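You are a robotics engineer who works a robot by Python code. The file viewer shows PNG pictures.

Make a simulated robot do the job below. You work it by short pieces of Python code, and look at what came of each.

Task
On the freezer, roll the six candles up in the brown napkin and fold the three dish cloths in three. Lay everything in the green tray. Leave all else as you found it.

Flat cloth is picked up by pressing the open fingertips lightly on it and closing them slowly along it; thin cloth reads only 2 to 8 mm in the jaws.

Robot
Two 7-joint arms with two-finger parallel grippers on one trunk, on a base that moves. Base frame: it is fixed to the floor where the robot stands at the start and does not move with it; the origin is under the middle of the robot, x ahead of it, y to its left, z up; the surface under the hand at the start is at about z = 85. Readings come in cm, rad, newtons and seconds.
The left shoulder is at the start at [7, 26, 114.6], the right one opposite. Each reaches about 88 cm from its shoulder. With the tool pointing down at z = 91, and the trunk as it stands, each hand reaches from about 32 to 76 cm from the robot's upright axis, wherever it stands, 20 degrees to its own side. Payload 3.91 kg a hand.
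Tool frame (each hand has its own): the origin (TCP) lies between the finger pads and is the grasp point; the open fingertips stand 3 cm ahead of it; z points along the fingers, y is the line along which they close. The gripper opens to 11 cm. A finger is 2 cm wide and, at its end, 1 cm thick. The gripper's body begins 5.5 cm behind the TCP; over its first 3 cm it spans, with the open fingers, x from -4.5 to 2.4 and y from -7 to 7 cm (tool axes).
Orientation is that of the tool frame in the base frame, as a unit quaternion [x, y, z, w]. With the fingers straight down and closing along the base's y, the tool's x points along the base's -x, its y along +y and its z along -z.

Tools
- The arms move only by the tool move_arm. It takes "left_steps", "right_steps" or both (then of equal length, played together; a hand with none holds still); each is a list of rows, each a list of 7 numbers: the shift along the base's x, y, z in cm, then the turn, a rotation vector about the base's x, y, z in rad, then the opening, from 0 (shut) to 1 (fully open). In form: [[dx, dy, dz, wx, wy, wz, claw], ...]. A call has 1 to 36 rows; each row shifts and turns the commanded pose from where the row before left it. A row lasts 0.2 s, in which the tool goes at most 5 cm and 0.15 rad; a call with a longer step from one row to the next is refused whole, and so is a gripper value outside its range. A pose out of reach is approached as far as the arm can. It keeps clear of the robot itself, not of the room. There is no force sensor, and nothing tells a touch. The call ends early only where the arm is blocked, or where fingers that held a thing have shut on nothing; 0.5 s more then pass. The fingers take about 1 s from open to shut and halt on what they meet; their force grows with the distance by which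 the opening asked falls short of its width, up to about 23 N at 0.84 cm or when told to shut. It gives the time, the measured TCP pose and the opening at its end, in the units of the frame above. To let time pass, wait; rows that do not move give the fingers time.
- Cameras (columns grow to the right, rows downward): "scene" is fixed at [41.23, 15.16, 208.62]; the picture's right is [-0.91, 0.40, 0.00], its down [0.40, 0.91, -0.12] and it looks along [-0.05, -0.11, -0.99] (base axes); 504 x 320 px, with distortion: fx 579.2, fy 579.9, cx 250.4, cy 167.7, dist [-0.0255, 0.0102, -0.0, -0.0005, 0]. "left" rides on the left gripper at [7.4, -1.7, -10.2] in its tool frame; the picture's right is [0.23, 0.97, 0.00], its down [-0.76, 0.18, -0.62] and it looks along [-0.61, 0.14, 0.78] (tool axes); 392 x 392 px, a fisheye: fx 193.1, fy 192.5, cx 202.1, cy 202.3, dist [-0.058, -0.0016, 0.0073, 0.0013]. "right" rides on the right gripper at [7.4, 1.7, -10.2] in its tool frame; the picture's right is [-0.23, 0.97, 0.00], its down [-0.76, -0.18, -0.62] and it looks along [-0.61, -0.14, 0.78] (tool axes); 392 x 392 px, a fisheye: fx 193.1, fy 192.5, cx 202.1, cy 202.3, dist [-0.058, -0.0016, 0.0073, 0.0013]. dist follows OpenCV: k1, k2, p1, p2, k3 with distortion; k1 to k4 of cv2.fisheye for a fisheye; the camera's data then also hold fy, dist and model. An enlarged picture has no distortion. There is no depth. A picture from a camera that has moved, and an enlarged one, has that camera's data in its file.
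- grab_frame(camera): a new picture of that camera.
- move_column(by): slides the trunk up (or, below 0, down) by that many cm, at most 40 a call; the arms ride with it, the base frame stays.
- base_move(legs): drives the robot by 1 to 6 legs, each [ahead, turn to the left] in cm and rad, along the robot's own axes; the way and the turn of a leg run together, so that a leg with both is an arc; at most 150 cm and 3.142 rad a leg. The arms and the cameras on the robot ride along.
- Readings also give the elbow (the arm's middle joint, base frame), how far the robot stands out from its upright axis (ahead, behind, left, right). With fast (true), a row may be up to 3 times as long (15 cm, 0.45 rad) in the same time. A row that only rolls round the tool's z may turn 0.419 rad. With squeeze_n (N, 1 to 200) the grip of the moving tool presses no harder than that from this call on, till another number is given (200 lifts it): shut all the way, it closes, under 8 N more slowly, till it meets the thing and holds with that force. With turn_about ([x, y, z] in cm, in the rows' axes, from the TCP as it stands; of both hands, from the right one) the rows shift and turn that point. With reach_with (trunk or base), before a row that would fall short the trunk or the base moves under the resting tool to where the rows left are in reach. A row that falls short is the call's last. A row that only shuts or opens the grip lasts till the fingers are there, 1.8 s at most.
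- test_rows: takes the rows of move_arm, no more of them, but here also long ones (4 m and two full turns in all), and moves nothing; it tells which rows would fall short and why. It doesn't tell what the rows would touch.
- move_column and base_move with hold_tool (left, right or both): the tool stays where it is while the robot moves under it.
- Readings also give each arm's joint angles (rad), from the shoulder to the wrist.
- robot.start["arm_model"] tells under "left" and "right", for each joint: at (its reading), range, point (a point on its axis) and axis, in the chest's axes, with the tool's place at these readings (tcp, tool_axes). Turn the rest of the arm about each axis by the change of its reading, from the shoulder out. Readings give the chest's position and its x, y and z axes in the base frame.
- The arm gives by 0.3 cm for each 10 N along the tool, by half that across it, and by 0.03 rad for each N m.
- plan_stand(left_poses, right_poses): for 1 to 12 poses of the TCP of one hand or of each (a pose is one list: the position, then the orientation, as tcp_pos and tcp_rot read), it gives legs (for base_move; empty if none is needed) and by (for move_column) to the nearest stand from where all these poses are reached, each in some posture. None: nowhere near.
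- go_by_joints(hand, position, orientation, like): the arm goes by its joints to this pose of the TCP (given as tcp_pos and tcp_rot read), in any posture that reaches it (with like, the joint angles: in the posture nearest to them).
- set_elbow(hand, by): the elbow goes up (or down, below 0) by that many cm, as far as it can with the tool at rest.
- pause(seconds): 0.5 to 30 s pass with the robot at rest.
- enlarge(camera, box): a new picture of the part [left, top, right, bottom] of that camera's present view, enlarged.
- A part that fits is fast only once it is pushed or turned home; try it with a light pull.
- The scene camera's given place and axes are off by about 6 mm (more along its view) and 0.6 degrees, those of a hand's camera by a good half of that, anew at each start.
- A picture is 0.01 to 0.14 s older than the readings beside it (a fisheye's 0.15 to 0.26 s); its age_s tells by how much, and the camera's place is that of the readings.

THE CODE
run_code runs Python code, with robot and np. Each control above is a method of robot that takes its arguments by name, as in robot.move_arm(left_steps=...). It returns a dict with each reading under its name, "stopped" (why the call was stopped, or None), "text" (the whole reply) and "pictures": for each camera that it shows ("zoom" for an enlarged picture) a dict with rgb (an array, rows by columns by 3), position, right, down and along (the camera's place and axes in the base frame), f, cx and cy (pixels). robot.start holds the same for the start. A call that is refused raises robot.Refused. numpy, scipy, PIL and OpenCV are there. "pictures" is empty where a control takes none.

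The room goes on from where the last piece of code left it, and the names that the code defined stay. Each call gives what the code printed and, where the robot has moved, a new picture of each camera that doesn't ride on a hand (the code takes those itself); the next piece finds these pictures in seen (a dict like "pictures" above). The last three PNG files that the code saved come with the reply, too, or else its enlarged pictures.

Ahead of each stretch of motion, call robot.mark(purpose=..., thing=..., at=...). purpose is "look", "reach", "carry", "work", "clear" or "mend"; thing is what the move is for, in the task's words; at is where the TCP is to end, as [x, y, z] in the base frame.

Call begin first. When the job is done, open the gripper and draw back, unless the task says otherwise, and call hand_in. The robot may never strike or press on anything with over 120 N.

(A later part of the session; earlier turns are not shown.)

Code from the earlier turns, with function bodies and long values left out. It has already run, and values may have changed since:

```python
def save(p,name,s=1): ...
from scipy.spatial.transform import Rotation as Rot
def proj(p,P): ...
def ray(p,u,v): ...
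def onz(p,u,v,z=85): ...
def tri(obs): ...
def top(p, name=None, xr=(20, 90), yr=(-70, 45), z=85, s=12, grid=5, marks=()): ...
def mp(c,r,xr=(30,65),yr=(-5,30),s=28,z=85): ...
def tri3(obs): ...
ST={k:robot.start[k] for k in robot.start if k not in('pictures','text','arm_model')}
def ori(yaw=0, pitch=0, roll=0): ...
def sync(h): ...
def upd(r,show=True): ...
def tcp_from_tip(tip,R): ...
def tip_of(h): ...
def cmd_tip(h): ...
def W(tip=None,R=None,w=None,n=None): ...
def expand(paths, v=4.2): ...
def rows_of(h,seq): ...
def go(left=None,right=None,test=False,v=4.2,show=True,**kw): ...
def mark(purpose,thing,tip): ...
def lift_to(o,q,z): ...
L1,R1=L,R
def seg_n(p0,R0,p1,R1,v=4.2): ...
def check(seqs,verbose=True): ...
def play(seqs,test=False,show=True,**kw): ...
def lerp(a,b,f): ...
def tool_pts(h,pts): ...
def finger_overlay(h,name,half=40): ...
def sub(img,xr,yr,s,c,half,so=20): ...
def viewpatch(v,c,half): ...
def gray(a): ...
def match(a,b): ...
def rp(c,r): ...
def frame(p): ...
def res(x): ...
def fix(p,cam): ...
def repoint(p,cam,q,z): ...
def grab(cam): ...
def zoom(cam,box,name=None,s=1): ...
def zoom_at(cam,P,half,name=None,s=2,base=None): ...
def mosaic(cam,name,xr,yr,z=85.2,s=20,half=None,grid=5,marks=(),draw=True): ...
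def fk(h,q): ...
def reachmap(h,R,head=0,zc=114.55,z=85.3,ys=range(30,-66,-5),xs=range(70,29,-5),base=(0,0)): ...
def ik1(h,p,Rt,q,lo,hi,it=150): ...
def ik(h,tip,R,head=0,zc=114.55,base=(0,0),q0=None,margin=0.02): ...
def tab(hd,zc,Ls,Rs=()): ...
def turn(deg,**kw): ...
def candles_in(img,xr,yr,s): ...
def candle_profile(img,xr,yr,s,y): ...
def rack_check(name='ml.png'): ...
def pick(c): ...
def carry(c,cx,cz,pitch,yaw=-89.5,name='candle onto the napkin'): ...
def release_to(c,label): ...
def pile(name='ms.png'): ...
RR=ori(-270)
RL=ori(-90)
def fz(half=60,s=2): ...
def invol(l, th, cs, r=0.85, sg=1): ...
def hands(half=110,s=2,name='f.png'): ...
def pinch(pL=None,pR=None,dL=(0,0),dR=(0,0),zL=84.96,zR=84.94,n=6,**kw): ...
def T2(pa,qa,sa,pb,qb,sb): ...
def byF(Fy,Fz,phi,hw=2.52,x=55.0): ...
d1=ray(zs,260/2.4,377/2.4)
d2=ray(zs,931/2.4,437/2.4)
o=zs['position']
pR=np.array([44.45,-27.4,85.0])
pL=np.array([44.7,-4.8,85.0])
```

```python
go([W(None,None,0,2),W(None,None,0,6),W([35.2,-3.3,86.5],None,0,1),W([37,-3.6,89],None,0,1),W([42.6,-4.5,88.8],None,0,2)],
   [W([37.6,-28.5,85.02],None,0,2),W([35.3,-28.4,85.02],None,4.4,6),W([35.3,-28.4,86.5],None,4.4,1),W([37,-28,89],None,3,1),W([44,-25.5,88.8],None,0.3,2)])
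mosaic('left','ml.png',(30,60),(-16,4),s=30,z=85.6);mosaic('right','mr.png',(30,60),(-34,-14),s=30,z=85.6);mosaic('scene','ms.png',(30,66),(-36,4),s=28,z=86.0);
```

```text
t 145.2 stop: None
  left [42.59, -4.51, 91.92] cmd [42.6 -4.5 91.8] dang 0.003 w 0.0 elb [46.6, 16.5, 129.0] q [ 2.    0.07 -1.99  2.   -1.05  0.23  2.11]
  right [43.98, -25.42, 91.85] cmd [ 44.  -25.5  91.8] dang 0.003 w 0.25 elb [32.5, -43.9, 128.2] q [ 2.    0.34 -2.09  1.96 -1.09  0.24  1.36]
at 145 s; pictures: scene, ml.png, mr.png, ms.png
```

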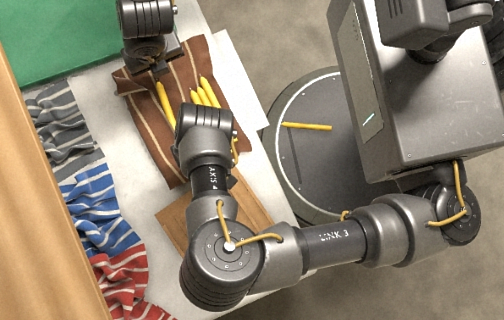

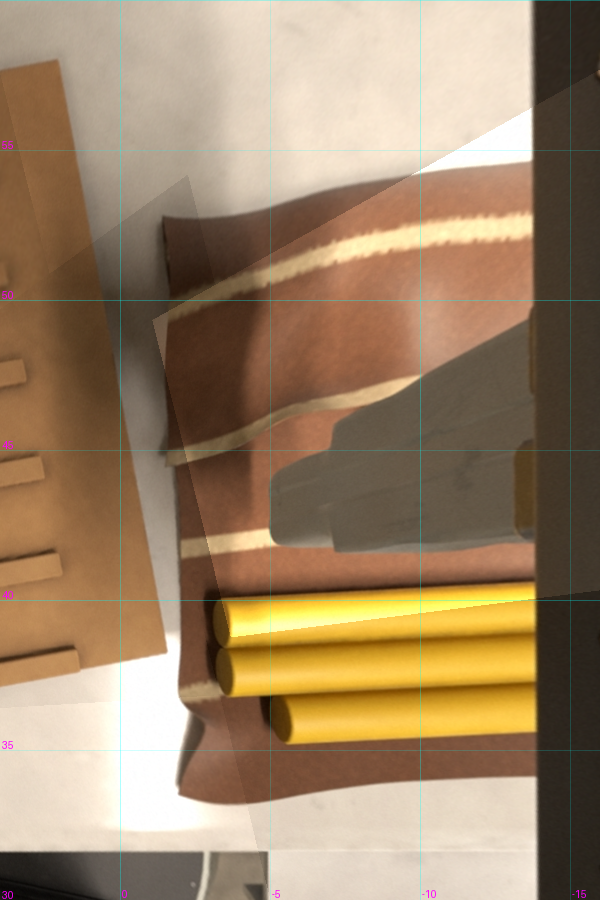

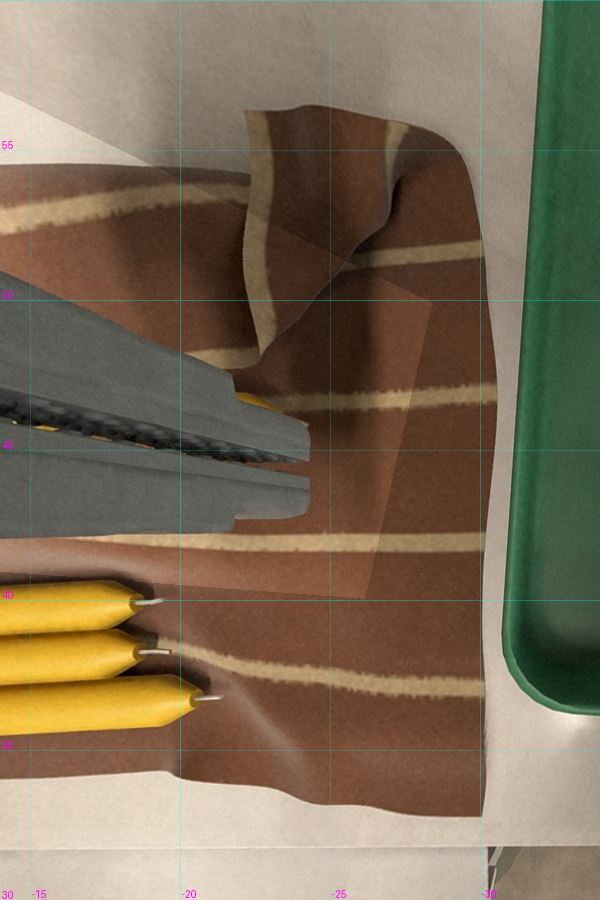

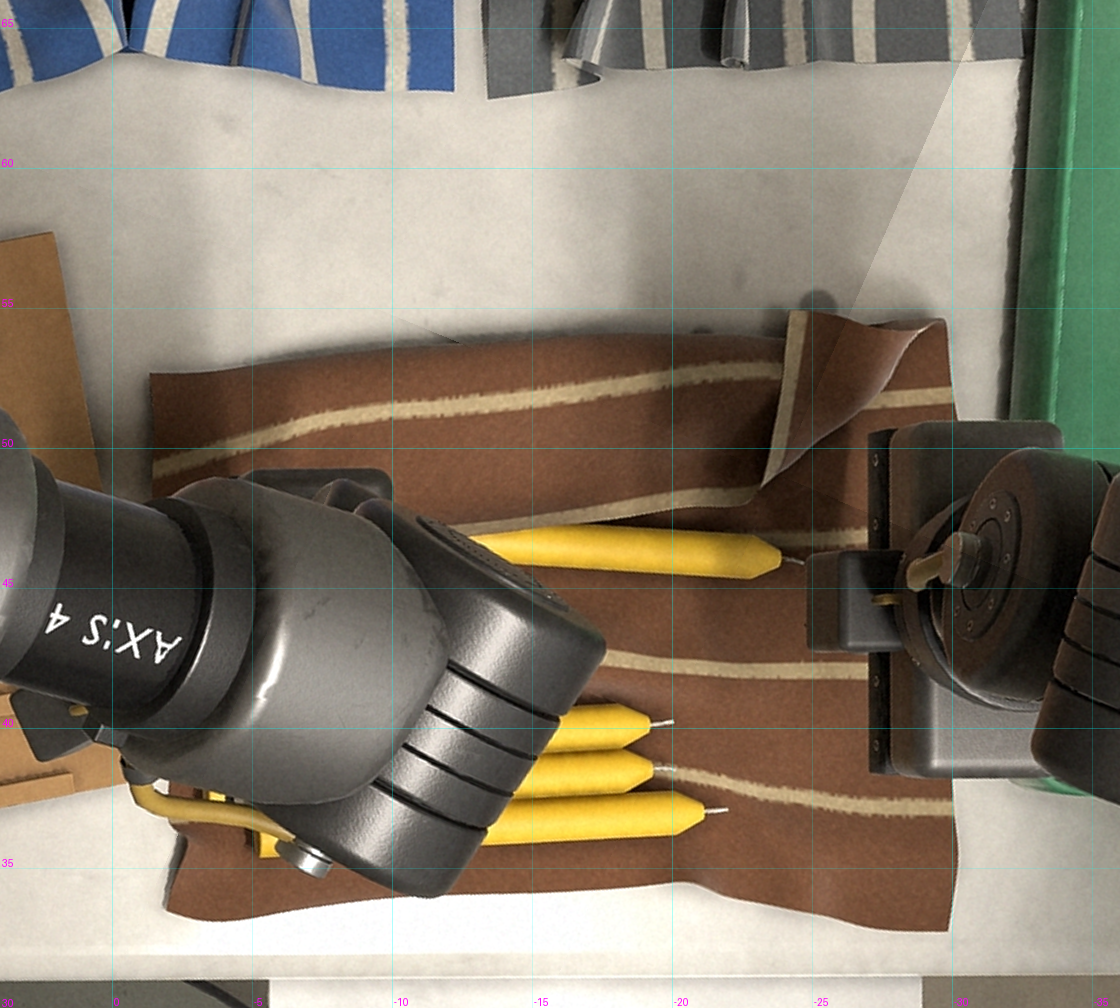

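```python
mark('mend','far flap of the napkin',[61,-5,86])
wl=[W([43.6,-5.0,86.6],None,0,1),W([44,-5.0,85.45],None,0,2),W([47,-5.0,85.5],None,0,2),W([53,-4.6,86.3],None,0,4),W([58,-4,85.9],None,0,3),W([61,-3.6,85.6],None,0,2),W([60.8,-3,88],None,0,1),W([58,2,92],None,2,2)]
wr=[W([45.5,-25.3,86.6],None,0,1),W([46,-25.3,85.5],None,0,2),W([49,-25.2,85.6],None,0,2),W([54,-25.3,86.3],None,0,4),W([58.5,-26.2,85.9],None,0,3),W([61.3,-27,85.6],None,0,2),W([61,-27.5,88],None,0,1),W([58,-33,93],None,2,2)]
if go(wl,wr,test=True):
    go(wl,wr);mosaic('scene','ms.png',(30,68),(-36,4),s=28,z=86.0);
```

```text
17 rows: every row is in reach
t 149.3 stop: None
  left [58.05, 1.99, 95.06] cmd [58.  2. 95.] dang 0.000 w 2.02 elb [47.4, 22.7, 129.1] q [ 2.01  0.23 -2.12  1.59 -1.12  0.42  1.55]
  right [58.06, -33.04, 96.03] cmd [ 58. -33.  96.] dang 0.003 w 2.02 elb [34.8, -40.2, 126.8] q [ 1.95  0.22 -2.16  1.2  -1.24  0.52  0.74]
at 149 s; pictures: scene, ms.png
```

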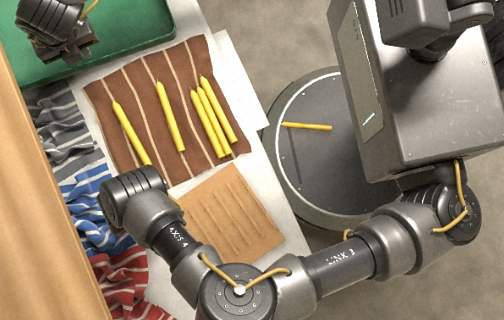

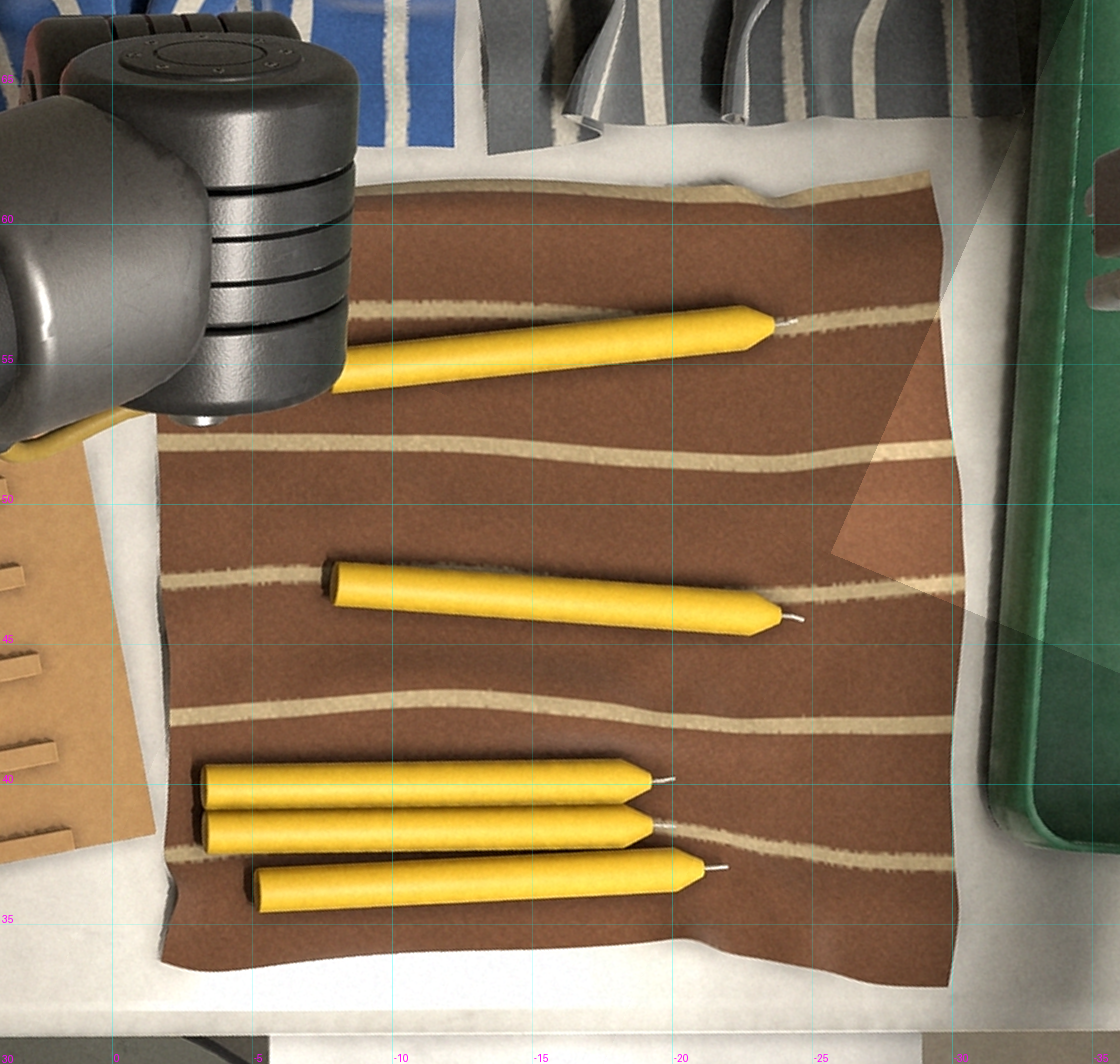

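```python
g=np.array([38.35,-11.8,85.5]);mark('mend','candles on the napkin',g)
Rg=ori(-269)
go([W([58,9,94])],[W(g+[2,-2,5.5],Rg,6.2)],show=False)
go(None,[W(g+[0,0,2.2],None,None,1),W(g+[0,0,.5],None,None,1),W(g,None,None,1),W(None,None,5.0,3),W(None,None,0,1)],squeeze_n=9)
a=zoom_at('right',tool_pts('right',[0,0,2.5]),110,'z1.png',2.2)
```

```text
t 158.1 stop: None
  left [58.0, 8.97, 97.14] cmd [58.  9. 97.] dang 0.000 w 2.02 elb [46.2, 29.1, 130.9] q [ 2.09  0.39 -2.15  1.71 -1.14  0.42  1.48]
  right [38.39, -11.86, 88.5] cmd [ 38.35 -11.8   88.5 ] dang 0.004 w 4.75 elb [37.7, -34.0, 123.1] q [ 1.82  0.06 -1.87  2.04 -1.21  0.1   1.74]
at 159 s; pictures: scene, z1.png
```

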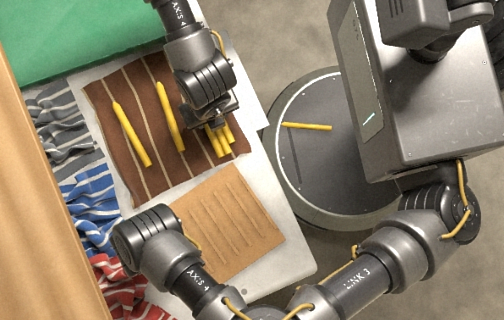

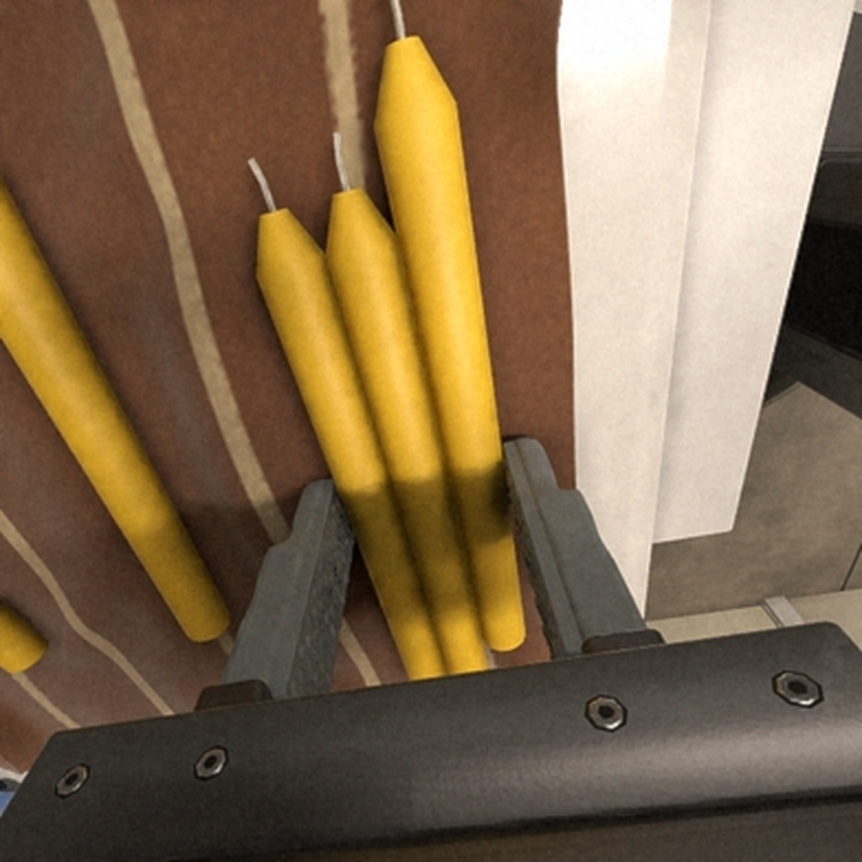

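```python
go(None,[W([38.35,-11.8,86.8],None,0,2),W([41.9,-15.4,86.8],ori(-270),0,4),W([41.9,-15.4,85.55],None,0,3)],show=False);print(ST['right_grip_width'])
go(None,[W(None,None,5.25,1),W([41.9,-15.4,87.6],None,5.25,2)],show=False)
a=zoom_at('right',tool_pts('right',[0,0,2.5]),110,'z1.png',2.2);mosaic('right','mr.png',(30,58),(-32,-8),s=30,z=86);
```

```text
4.75
at 166 s; pictures: scene, z1.png, mr.png
```

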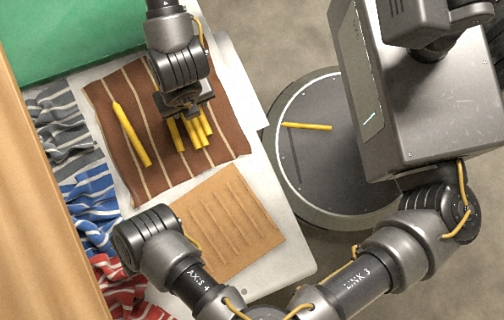

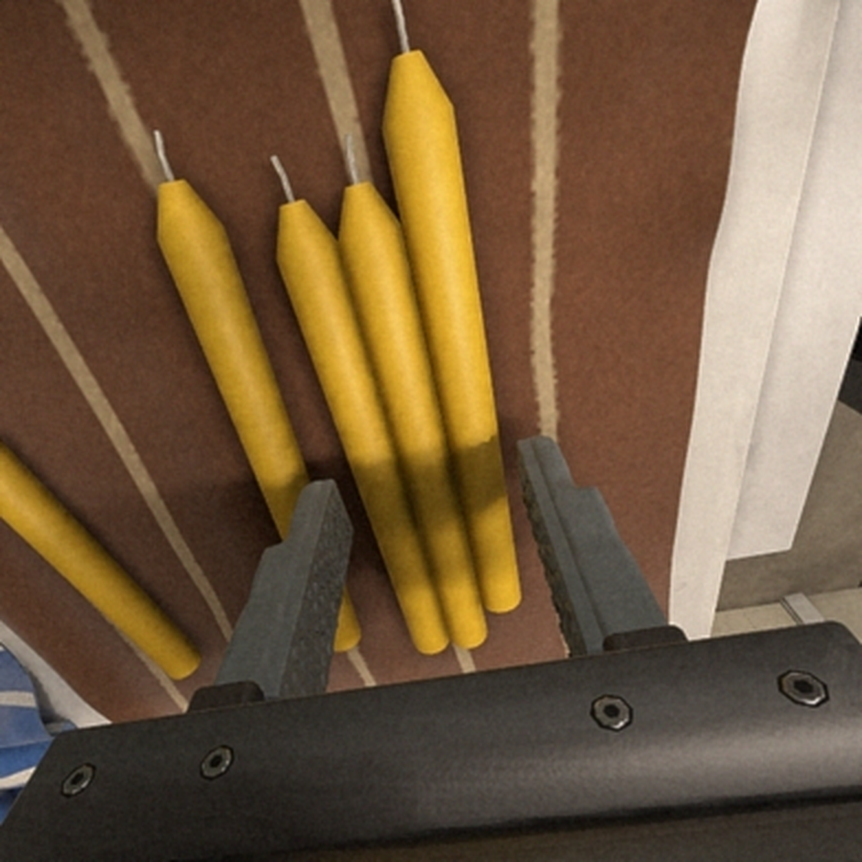

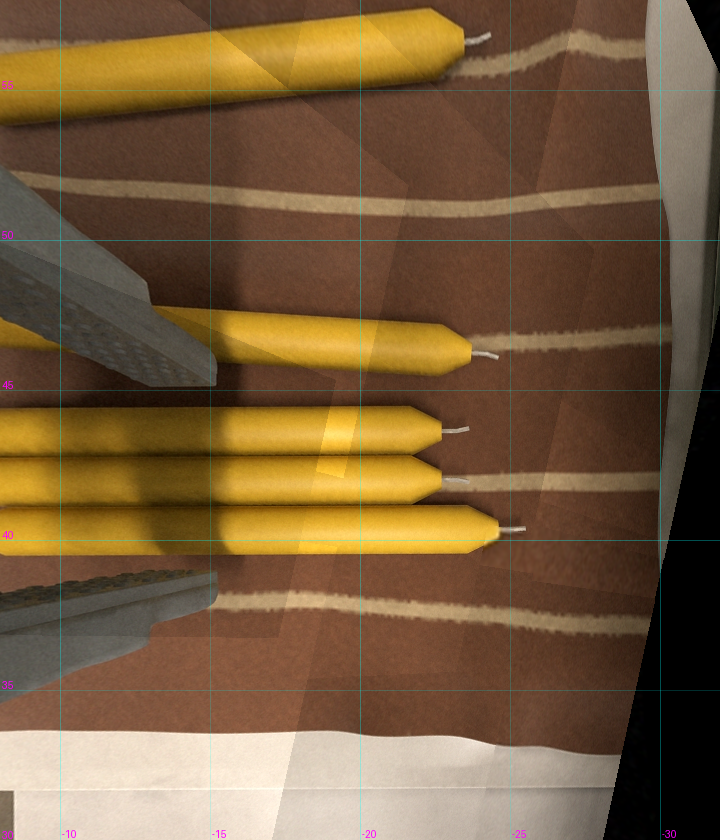

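```python
go(None,[W([43.55,-15.6,87.6],None,8.9,3),W([43.55,-15.6,85.6],None,None,2),W([43.6,-15.6,85.6],None,6.5,5),W(None,None,5.9,1)],squeeze_n=9,show=False);print(ST['right_grip_width'])
go(None,[W(None,None,7.1,1),W([43.6,-15.6,87.8],None,7.1,1)],squeeze_n=200,show=False)
go([W([50,0,91],RL,0,2),W([43.6,-4.6,88],None,0,2)],[W([42,-24,88.6],RR,2,2),W([41.0,-26.7,88],None,0,2)])
mosaic('left','ml.png',(34,58),(-16,2),s=34,z=86);mosaic('right','mr.png',(34,58),(-32,-14),s=34,z=86);
```

```text
6.34
t 177.0 stop: None
  left [43.64, -4.56, 91.14] cmd [43.6 -4.6 91. ] dang 0.003 w 0.0 elb [47.3, 16.8, 127.5] q [ 1.95  0.08 -1.97  1.96 -1.1   0.21  2.07]
  right [41.08, -26.7, 91.02] cmd [ 41.  -26.7  91. ] dang 0.007 w 0.0 elb [31.8, -47.0, 125.3] q [ 1.91  0.44 -1.96  2.07 -1.22  0.16  1.39]
at 177 s; pictures: scene, ml.png, mr.png
```

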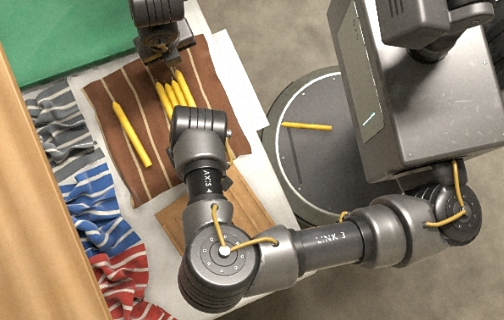

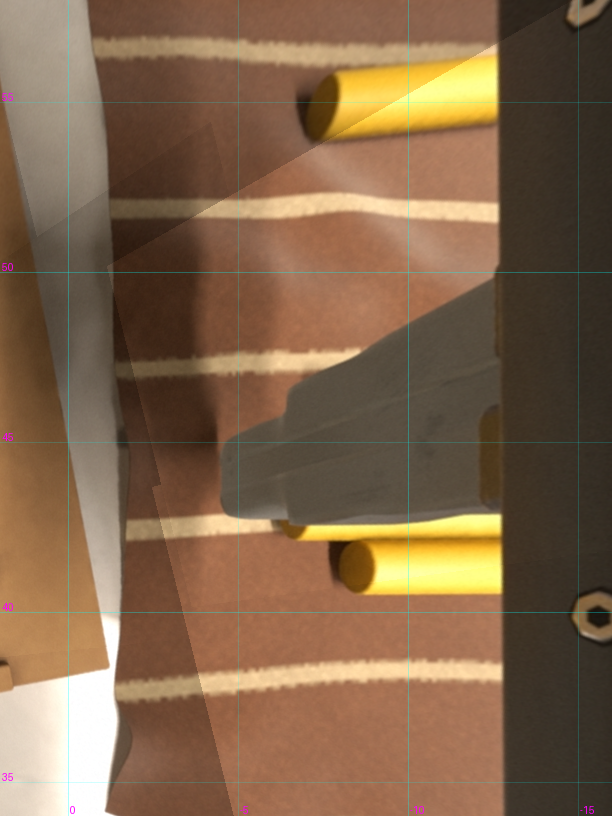

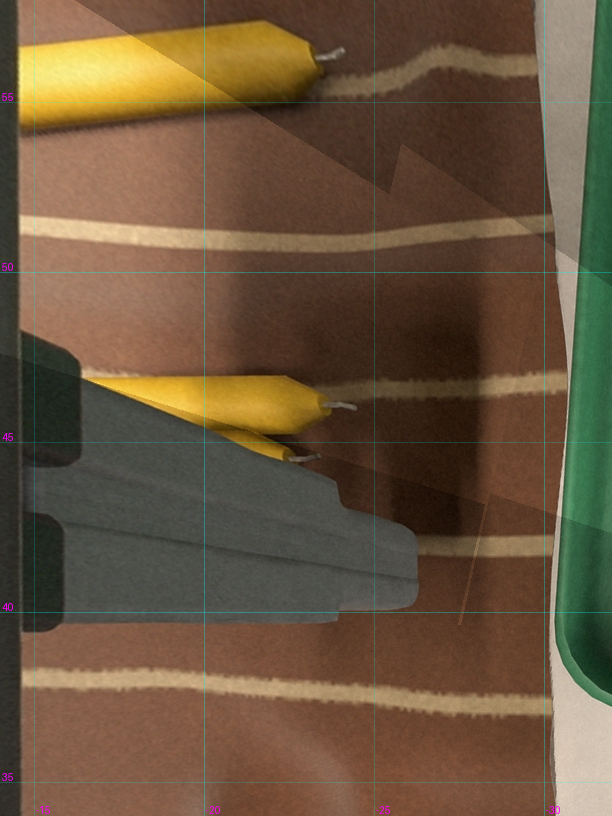

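```python
go([W([43.6,-4.8,85.6],None,0,2),W([43.6,-6.8,85.6],None,0,3),W([43.6,-6.0,86.2],None,0,1),W([44.5,-6,89],None,1,1)],
   [W([41.0,-26.4,85.6],None,0,2),W([41.0,-24.75,85.6],None,0,3),W([41.0,-25.6,86.2],None,0,1),W([41,-27,89],None,0,1)],show=False)
E=np.array([55.55,-15.45,86.0])
mark('reach','fifth candle',E)
go([W([54,-13,89.5],ori(-84),2.8),W([E[0],E[1],88],ori(-83.5),2.8,1)],[W([40,-34,94],RR,2.5),W([40,-38,96],None,None,1)])
mosaic('left','ml.png',(36,62),(-24,-2),s=34,z=86);mosaic('scene','ms.png',(30,68),(-36,4),s=28,z=86.0);
```

```text
t 181.4 stop: None
  left [55.55, -15.65, 91.12] cmd [ 55.55 -15.45  91.  ] dang 0.004 w 2.81 elb [44.1, 5.5, 124.0] q [ 1.88 -0.24 -2.14  1.12 -1.1   0.55  1.71]
  right [40.01, -38.18, 98.93] cmd [ 40. -38.  99.] dang 0.005 w 2.45 elb [22.7, -53.9, 130.6] q [ 2.16  0.69 -2.08  2.05 -1.28  0.35  1.08]
at 181 s; pictures: scene, ml.png, ms.png
```

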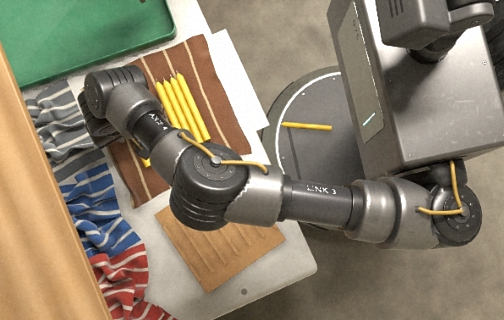

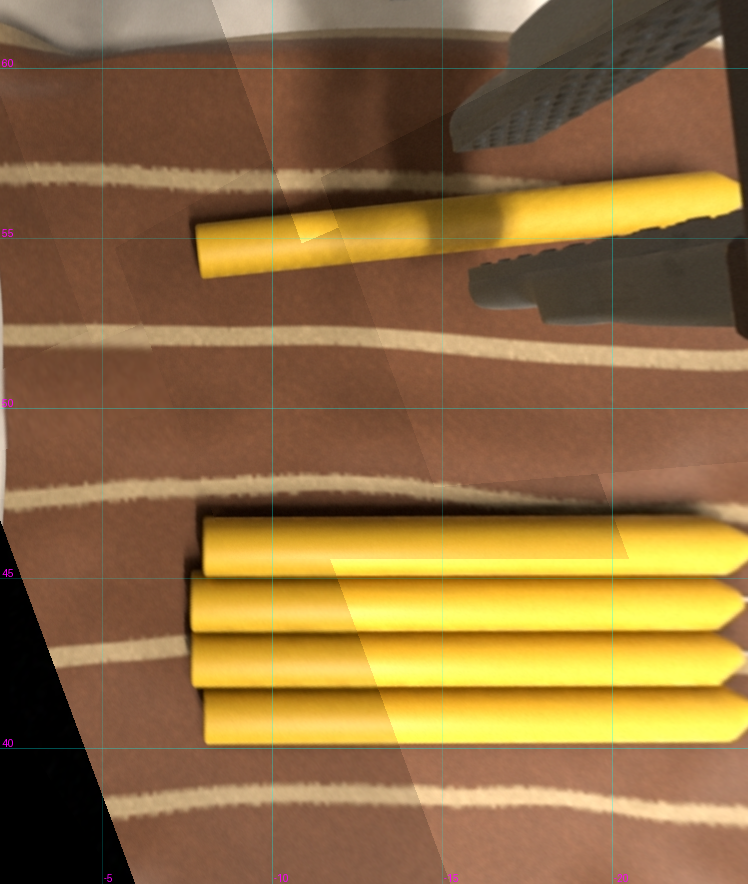

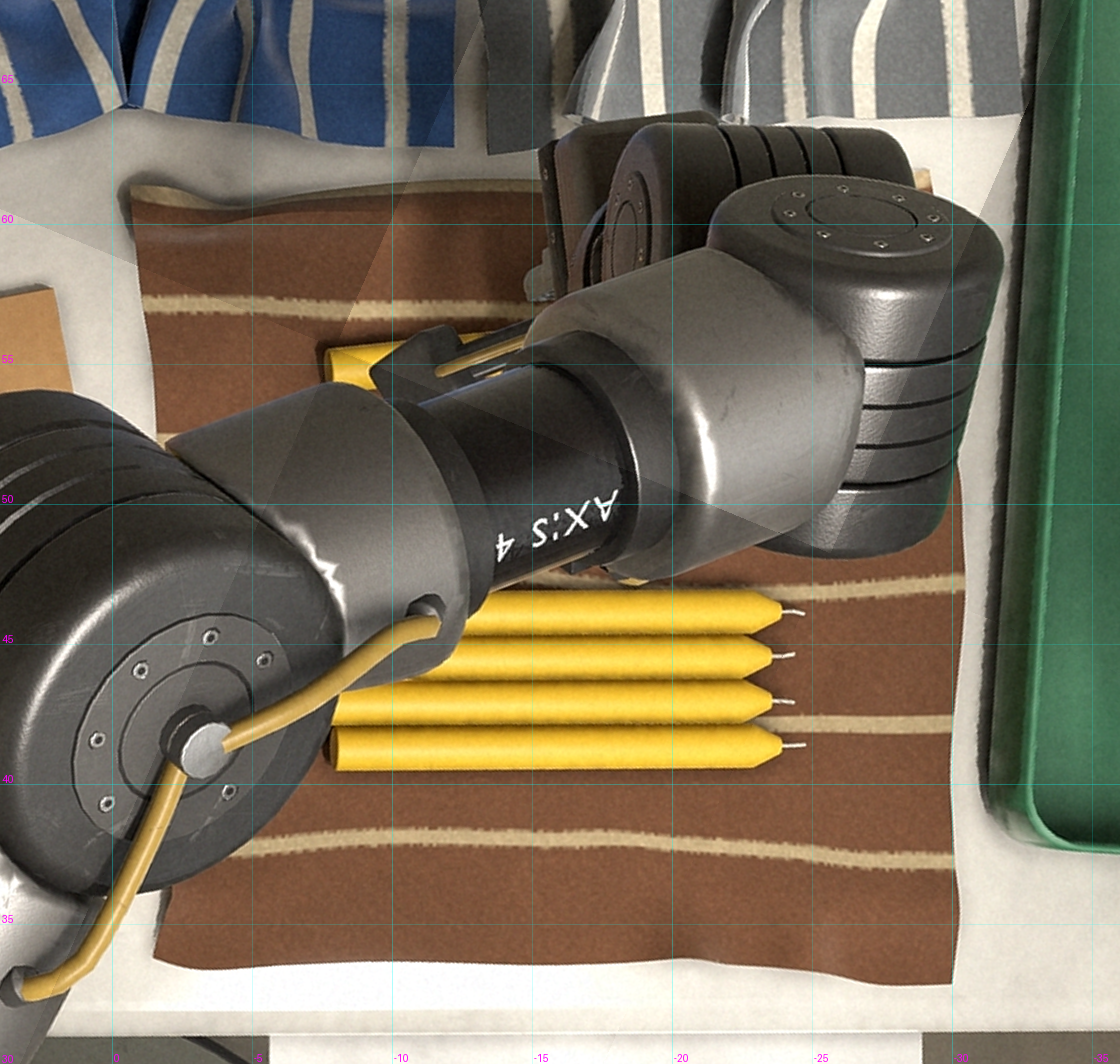

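```python
go([W([55.52,-15.5,86.3],ori(-84),2.5,1),W([55.52,-15.5,85.6],None,None,1),W(None,None,0,1)],squeeze_n=10,show=False);print(ST['left_grip_width'],tip_of('left'))
mark('carry','fifth candle onto the others',[43.63,-15.5,87.05])
go([W([55.3,-15.5,87],None,0,1),W([53,-15.5,89.3],None,0,1),W([44.2,-15.5,89.3],ori(-89.6),0),W([43.63,-15.5,88],None,0,1),W([43.63,-15.5,87.3],None,0,1),W([43.63,-15.5,87.0],None,0,1)],show=False);print(tip_of('left'))
a=zoom_at('left',tool_pts('left',[0,0,2.5]),70,'z1.png',2)
mark('clear','candles on the napkin',[48,14,100])
go([W(None,None,2.2,1),W([43.63,-15.5,88.8],None,None,1),W([44,-13,92],None,None,1),W([46,14,99],None,None)],squeeze_n=200)
mosaic('scene','ms.png',(30,68),(-36,4),s=28,z=86.0);save(grab('right'),'z2.png',2.5)
```

```text
1.55 [ 55.56846995 -15.52956242  85.75001199]
[ 43.65270537 -15.49568486  87.13003001]
t 188.9 stop: None
  left [46.06, 14.07, 102.14] cmd [ 46.  14. 102.] dang 0.005 w 2.23 elb [42.2, 37.5, 133.7] q [ 2.24  0.62 -1.96  2.24 -1.24  0.42  1.81]
  right [40.09, -38.13, 98.97] cmd [ 40. -38.  99.] dang 0.006 w 2.45 elb [22.7, -53.9, 130.6] q [ 2.16  0.69 -2.08  2.04 -1.28  0.35  1.08]
at 189 s; pictures: scene, z1.png, ms.png, z2.png
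```

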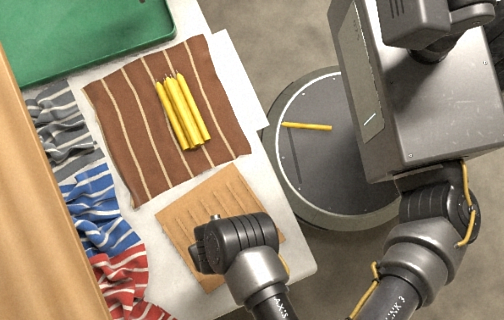

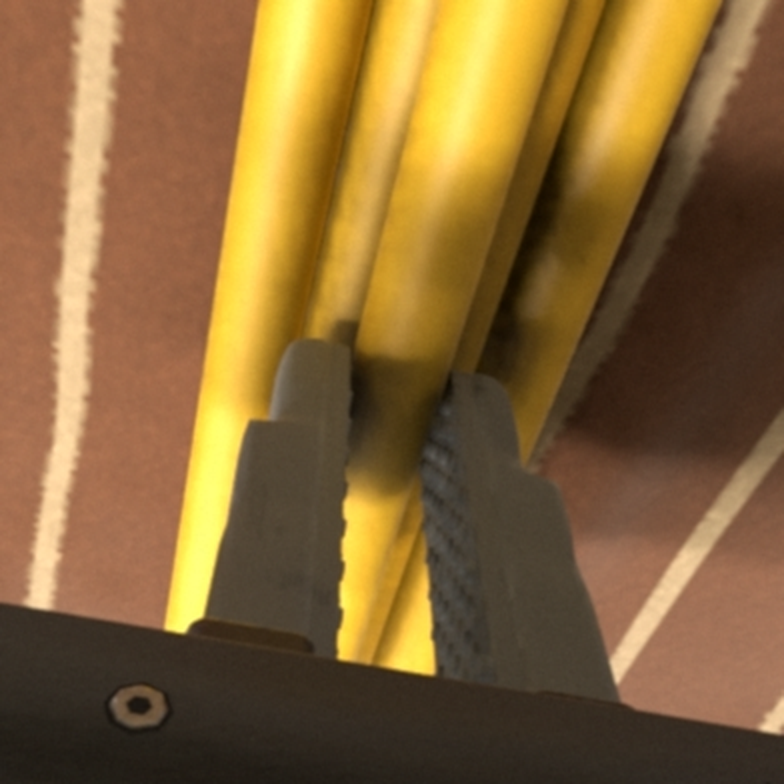

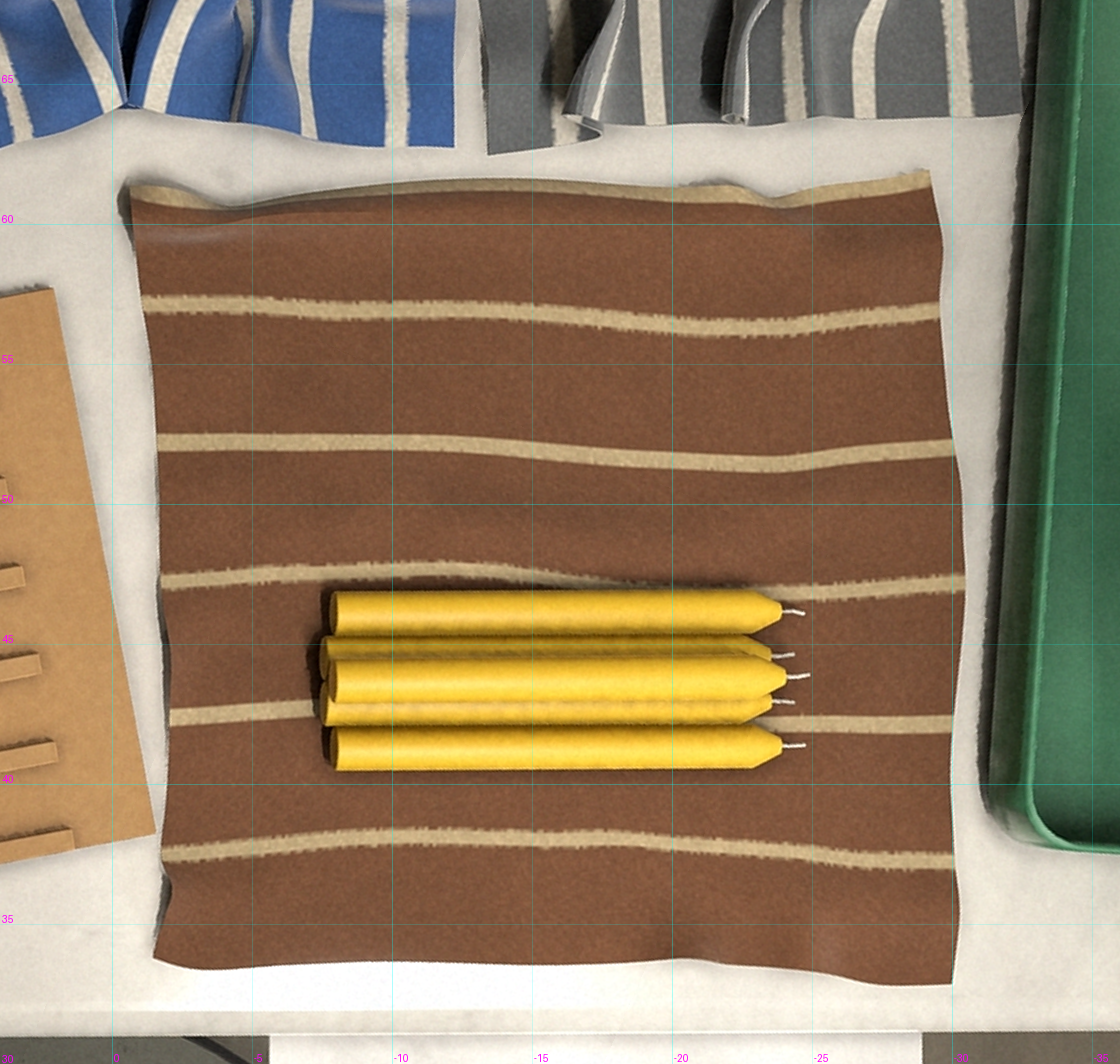

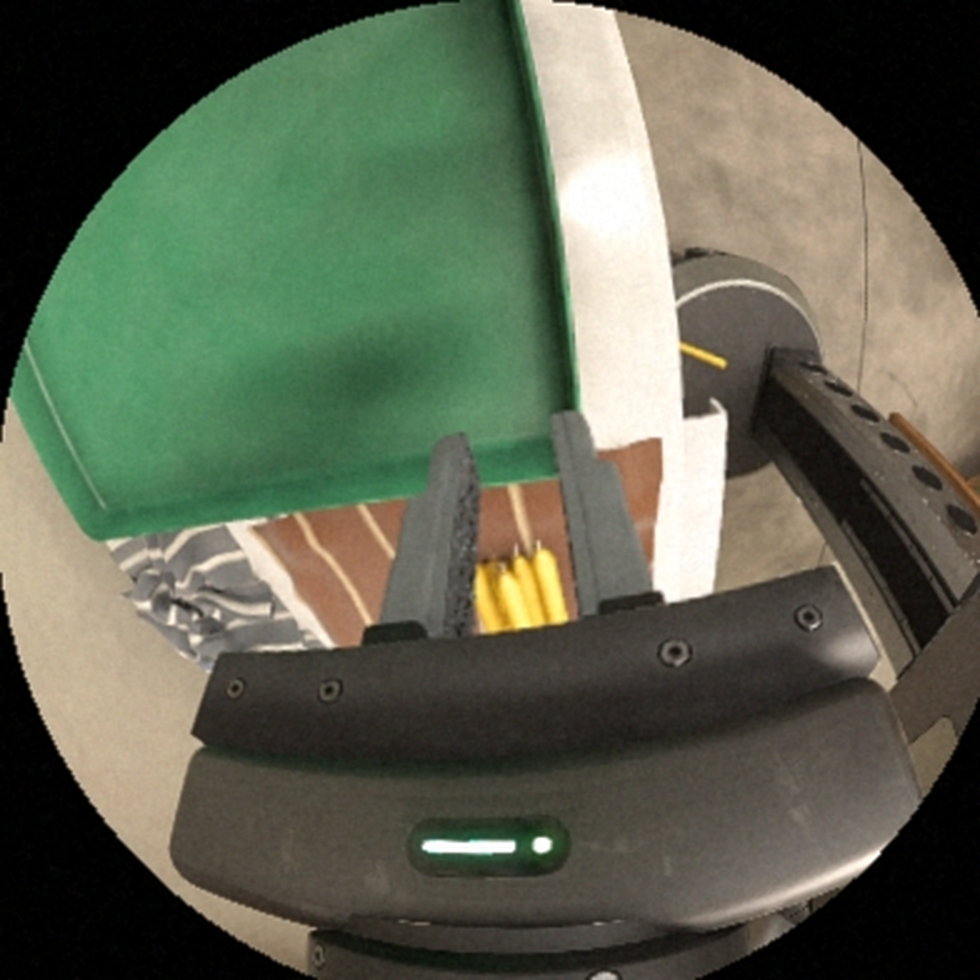

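```python
top(grab('right'),'t1.png',(-160,60),(-130,110),0,4,grid=20);top(grab('left'),'t2.png',(-160,60),(-130,110),0,4,grid=20);top(fix(R1,'right'),'t3.png',(-160,60),(-130,110),0,4,grid=20);
```

```text
at 189 s; pictures: t1.png, t2.png, t3.png
```

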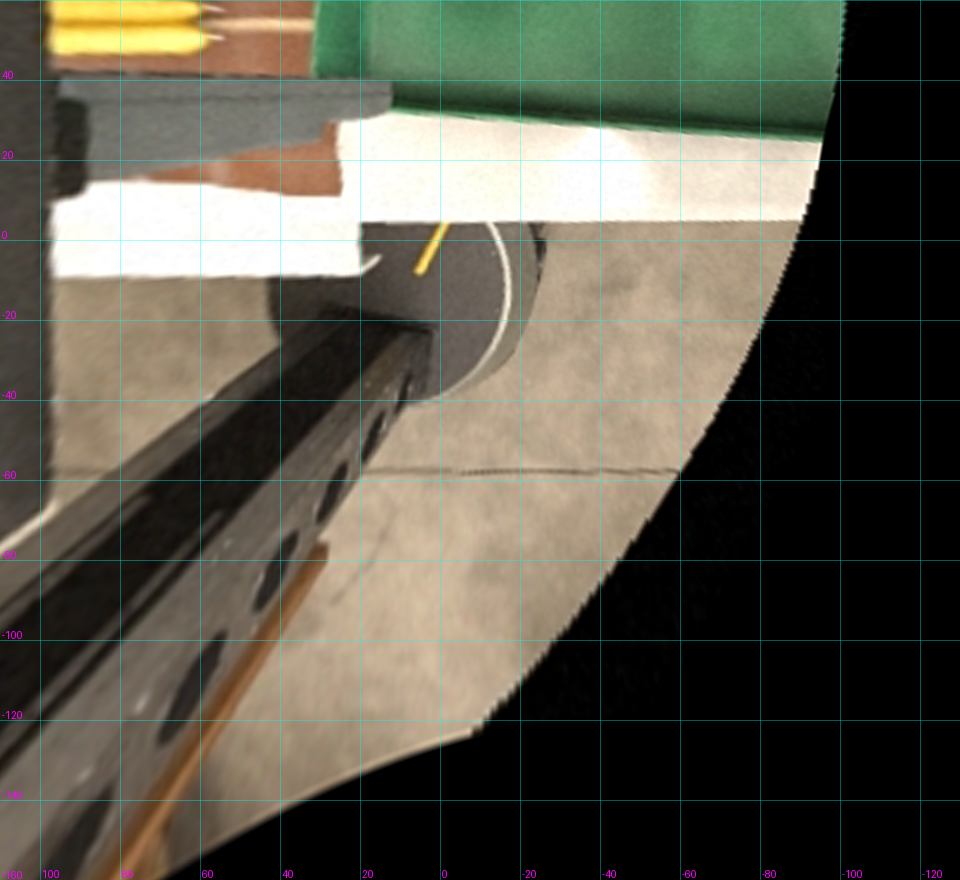

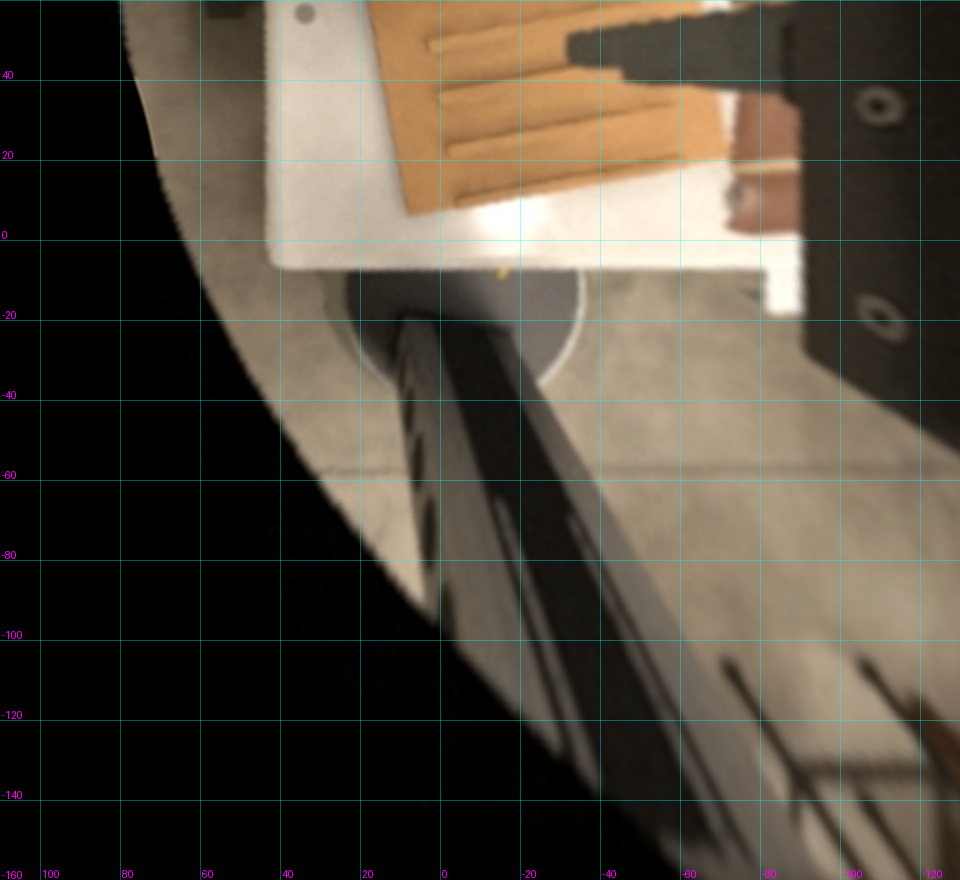

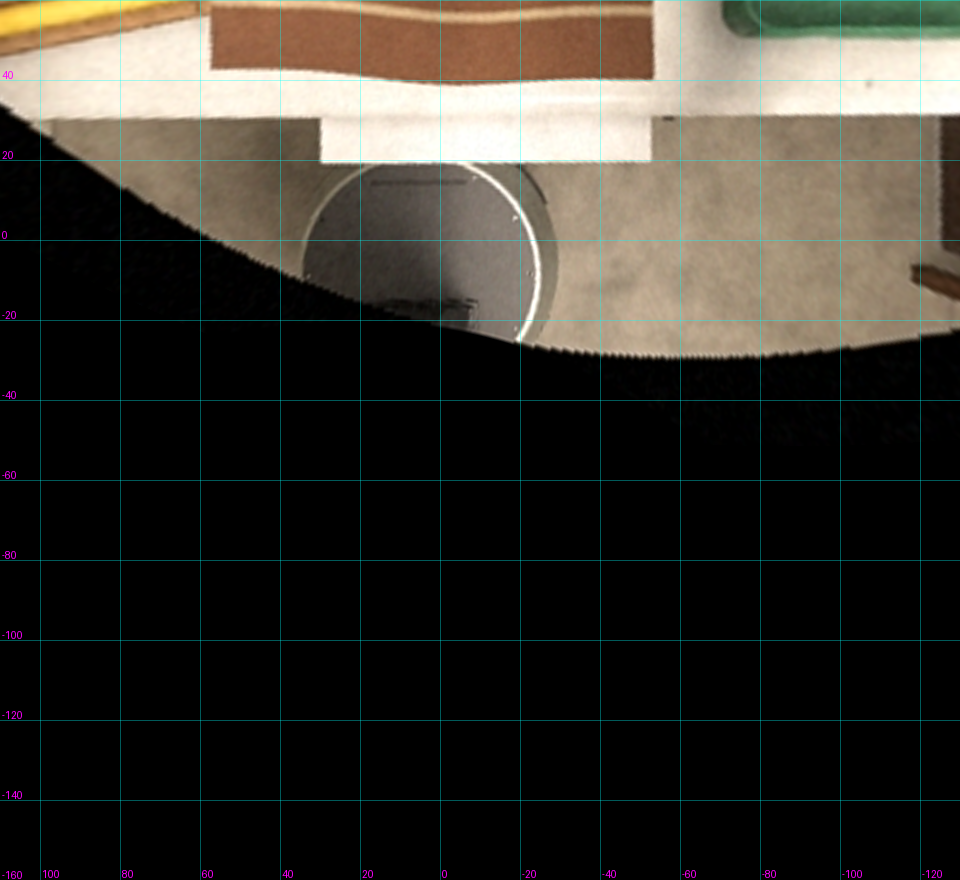

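```python
def rf(p,hd=-12.1): return Rot.from_euler('z',-hd,degrees=True).apply(p)
A_=o+d1*(24.6-o[2])/d1[2];B_=o+d2*(24.6-o[2])/d2[2];print(rf(A_).round(1),rf(B_).round(1),rf(cmd_tip('right')).round(1))
for zc in(100,92,84):
  for yawend in(-197.3,-377.3):
    q=np.array(ST['right_joint angles']);p0=rf(cmd_tip('right'))+[0,0,zc-114.55];way=[p0,np.array([40,-25,zc-45]),np.array([22,-13,32]),np.array([13.5,-8.6,24.1])];worst=0
    N=10
    for k in range(3):
        for i in range(1,N+1):
            f=(k*N+i)/(2.0*N);e,q=ik('right',lerp(way[k],way[k+1],i/N),ori(lerp(-258,yawend,min(1,f))),0,zc,q0=q,margin=.05);worst=max(worst,e)
    print(zc,yawend,round(worst,2),q.round(2),(fk('right',q)[2][3]+[0,0,zc]).round(0))
```

```text
[ 20.1 -10.7  24.6] [ 4.6 -6.  24.6] [ 47.1 -28.8  96. ]
100 -197.3 0.03 [ 0.65 -0.02 -2.47  1.35 -0.56 -0.75  0.15] [ 28. -23.  68.]
100 -377.3 0.03 [ 0.43  0.19 -2.    1.35 -0.54 -0.92  2.76] [ 22. -31.  65.]
92 -197.3 0.02 [ 0.79 -0.03 -2.44  1.69 -0.83 -0.87  0.47] [ 32. -23.  64.]
92 -377.3 2.66 [ 0.25  0.33 -1.53  1.68 -0.89 -1.24  2.7 ] [ 16. -35.  56.]
84 -197.3 0.03 [ 0.93 -0.15 -2.44  1.98 -1.13 -0.87  0.95] [ 35. -18.  60.]
84 -377.3 7.79 [-0.38  0.07 -0.5   1.95 -1.42 -1.69  2.2 ] [ -4. -27.  48.]
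at 189 s; pictures: none, as the robot has not moved
```

```python
def bf(p,hd=-12.1,b=(0,0)): return Rot.from_euler('z',hd,degrees=True).apply(p)+[b[0],b[1],0]
for tip in([13.5,-8.6,24.1],[13.5,-8.6,28],[13.5,-8.6,34],[17,-9.7,24.1]):
    R_=ori(-197.3-12.1);P=tcp_from_tip(bf(tip),R_)
    r=robot.plan_stand(right_poses=[[float(v) for v in list(P)+list(R_.as_quat())]]);print(tip,r['text'])
```

```text
[13.5, -8.6, 24.1] legs: [[0.0, -0.464], [-16.77, 0.0], [0.0, 0.464]]
by: -20.0
[13.5, -8.6, 28] legs: []
by: -20.0
[13.5, -8.6, 34] legs: []
by: -10.0
[17, -9.7, 24.1] legs: [[0.0, -1.107], [-16.77, 0.0], [0.0, 1.107]]
by: -20.0
at 189 s; pictures: scene
```

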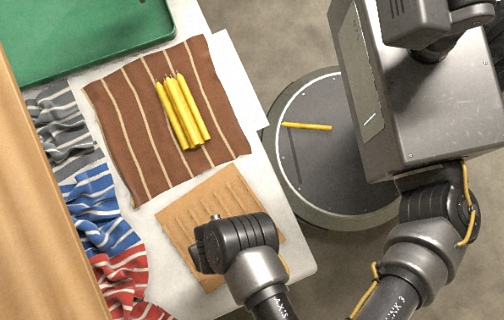

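```python
pr=zoom_at('right',[6,-8,24.6],22,'z1.png',2.5);pl=zoom_at('left',[5,-8,24.6],22,'z2.png',2.5)
for z in(24.5,25,25.5,26,26.5,27):
    R_=ori(-197.3-12.1);P=tcp_from_tip(bf([13.5,-8.6,z]),R_)
    r=robot.plan_stand(right_poses=[[float(v) for v in list(P)+list(R_.as_quat())]]);print(z,r['legs'],r['by'])
```

```text
24.5 [[0.0, -1.107], [-16.77, 0.0], [0.0, 1.107]] -20.0
25 [[-15.0, 0.0]] -20.0
25.5 [[-15.0, 0.0]] -20.0
26 [] -20.0
26.5 [] -20.0
27 [] -20.0
at 189 s; pictures: scene, z1.png, z2.png
```

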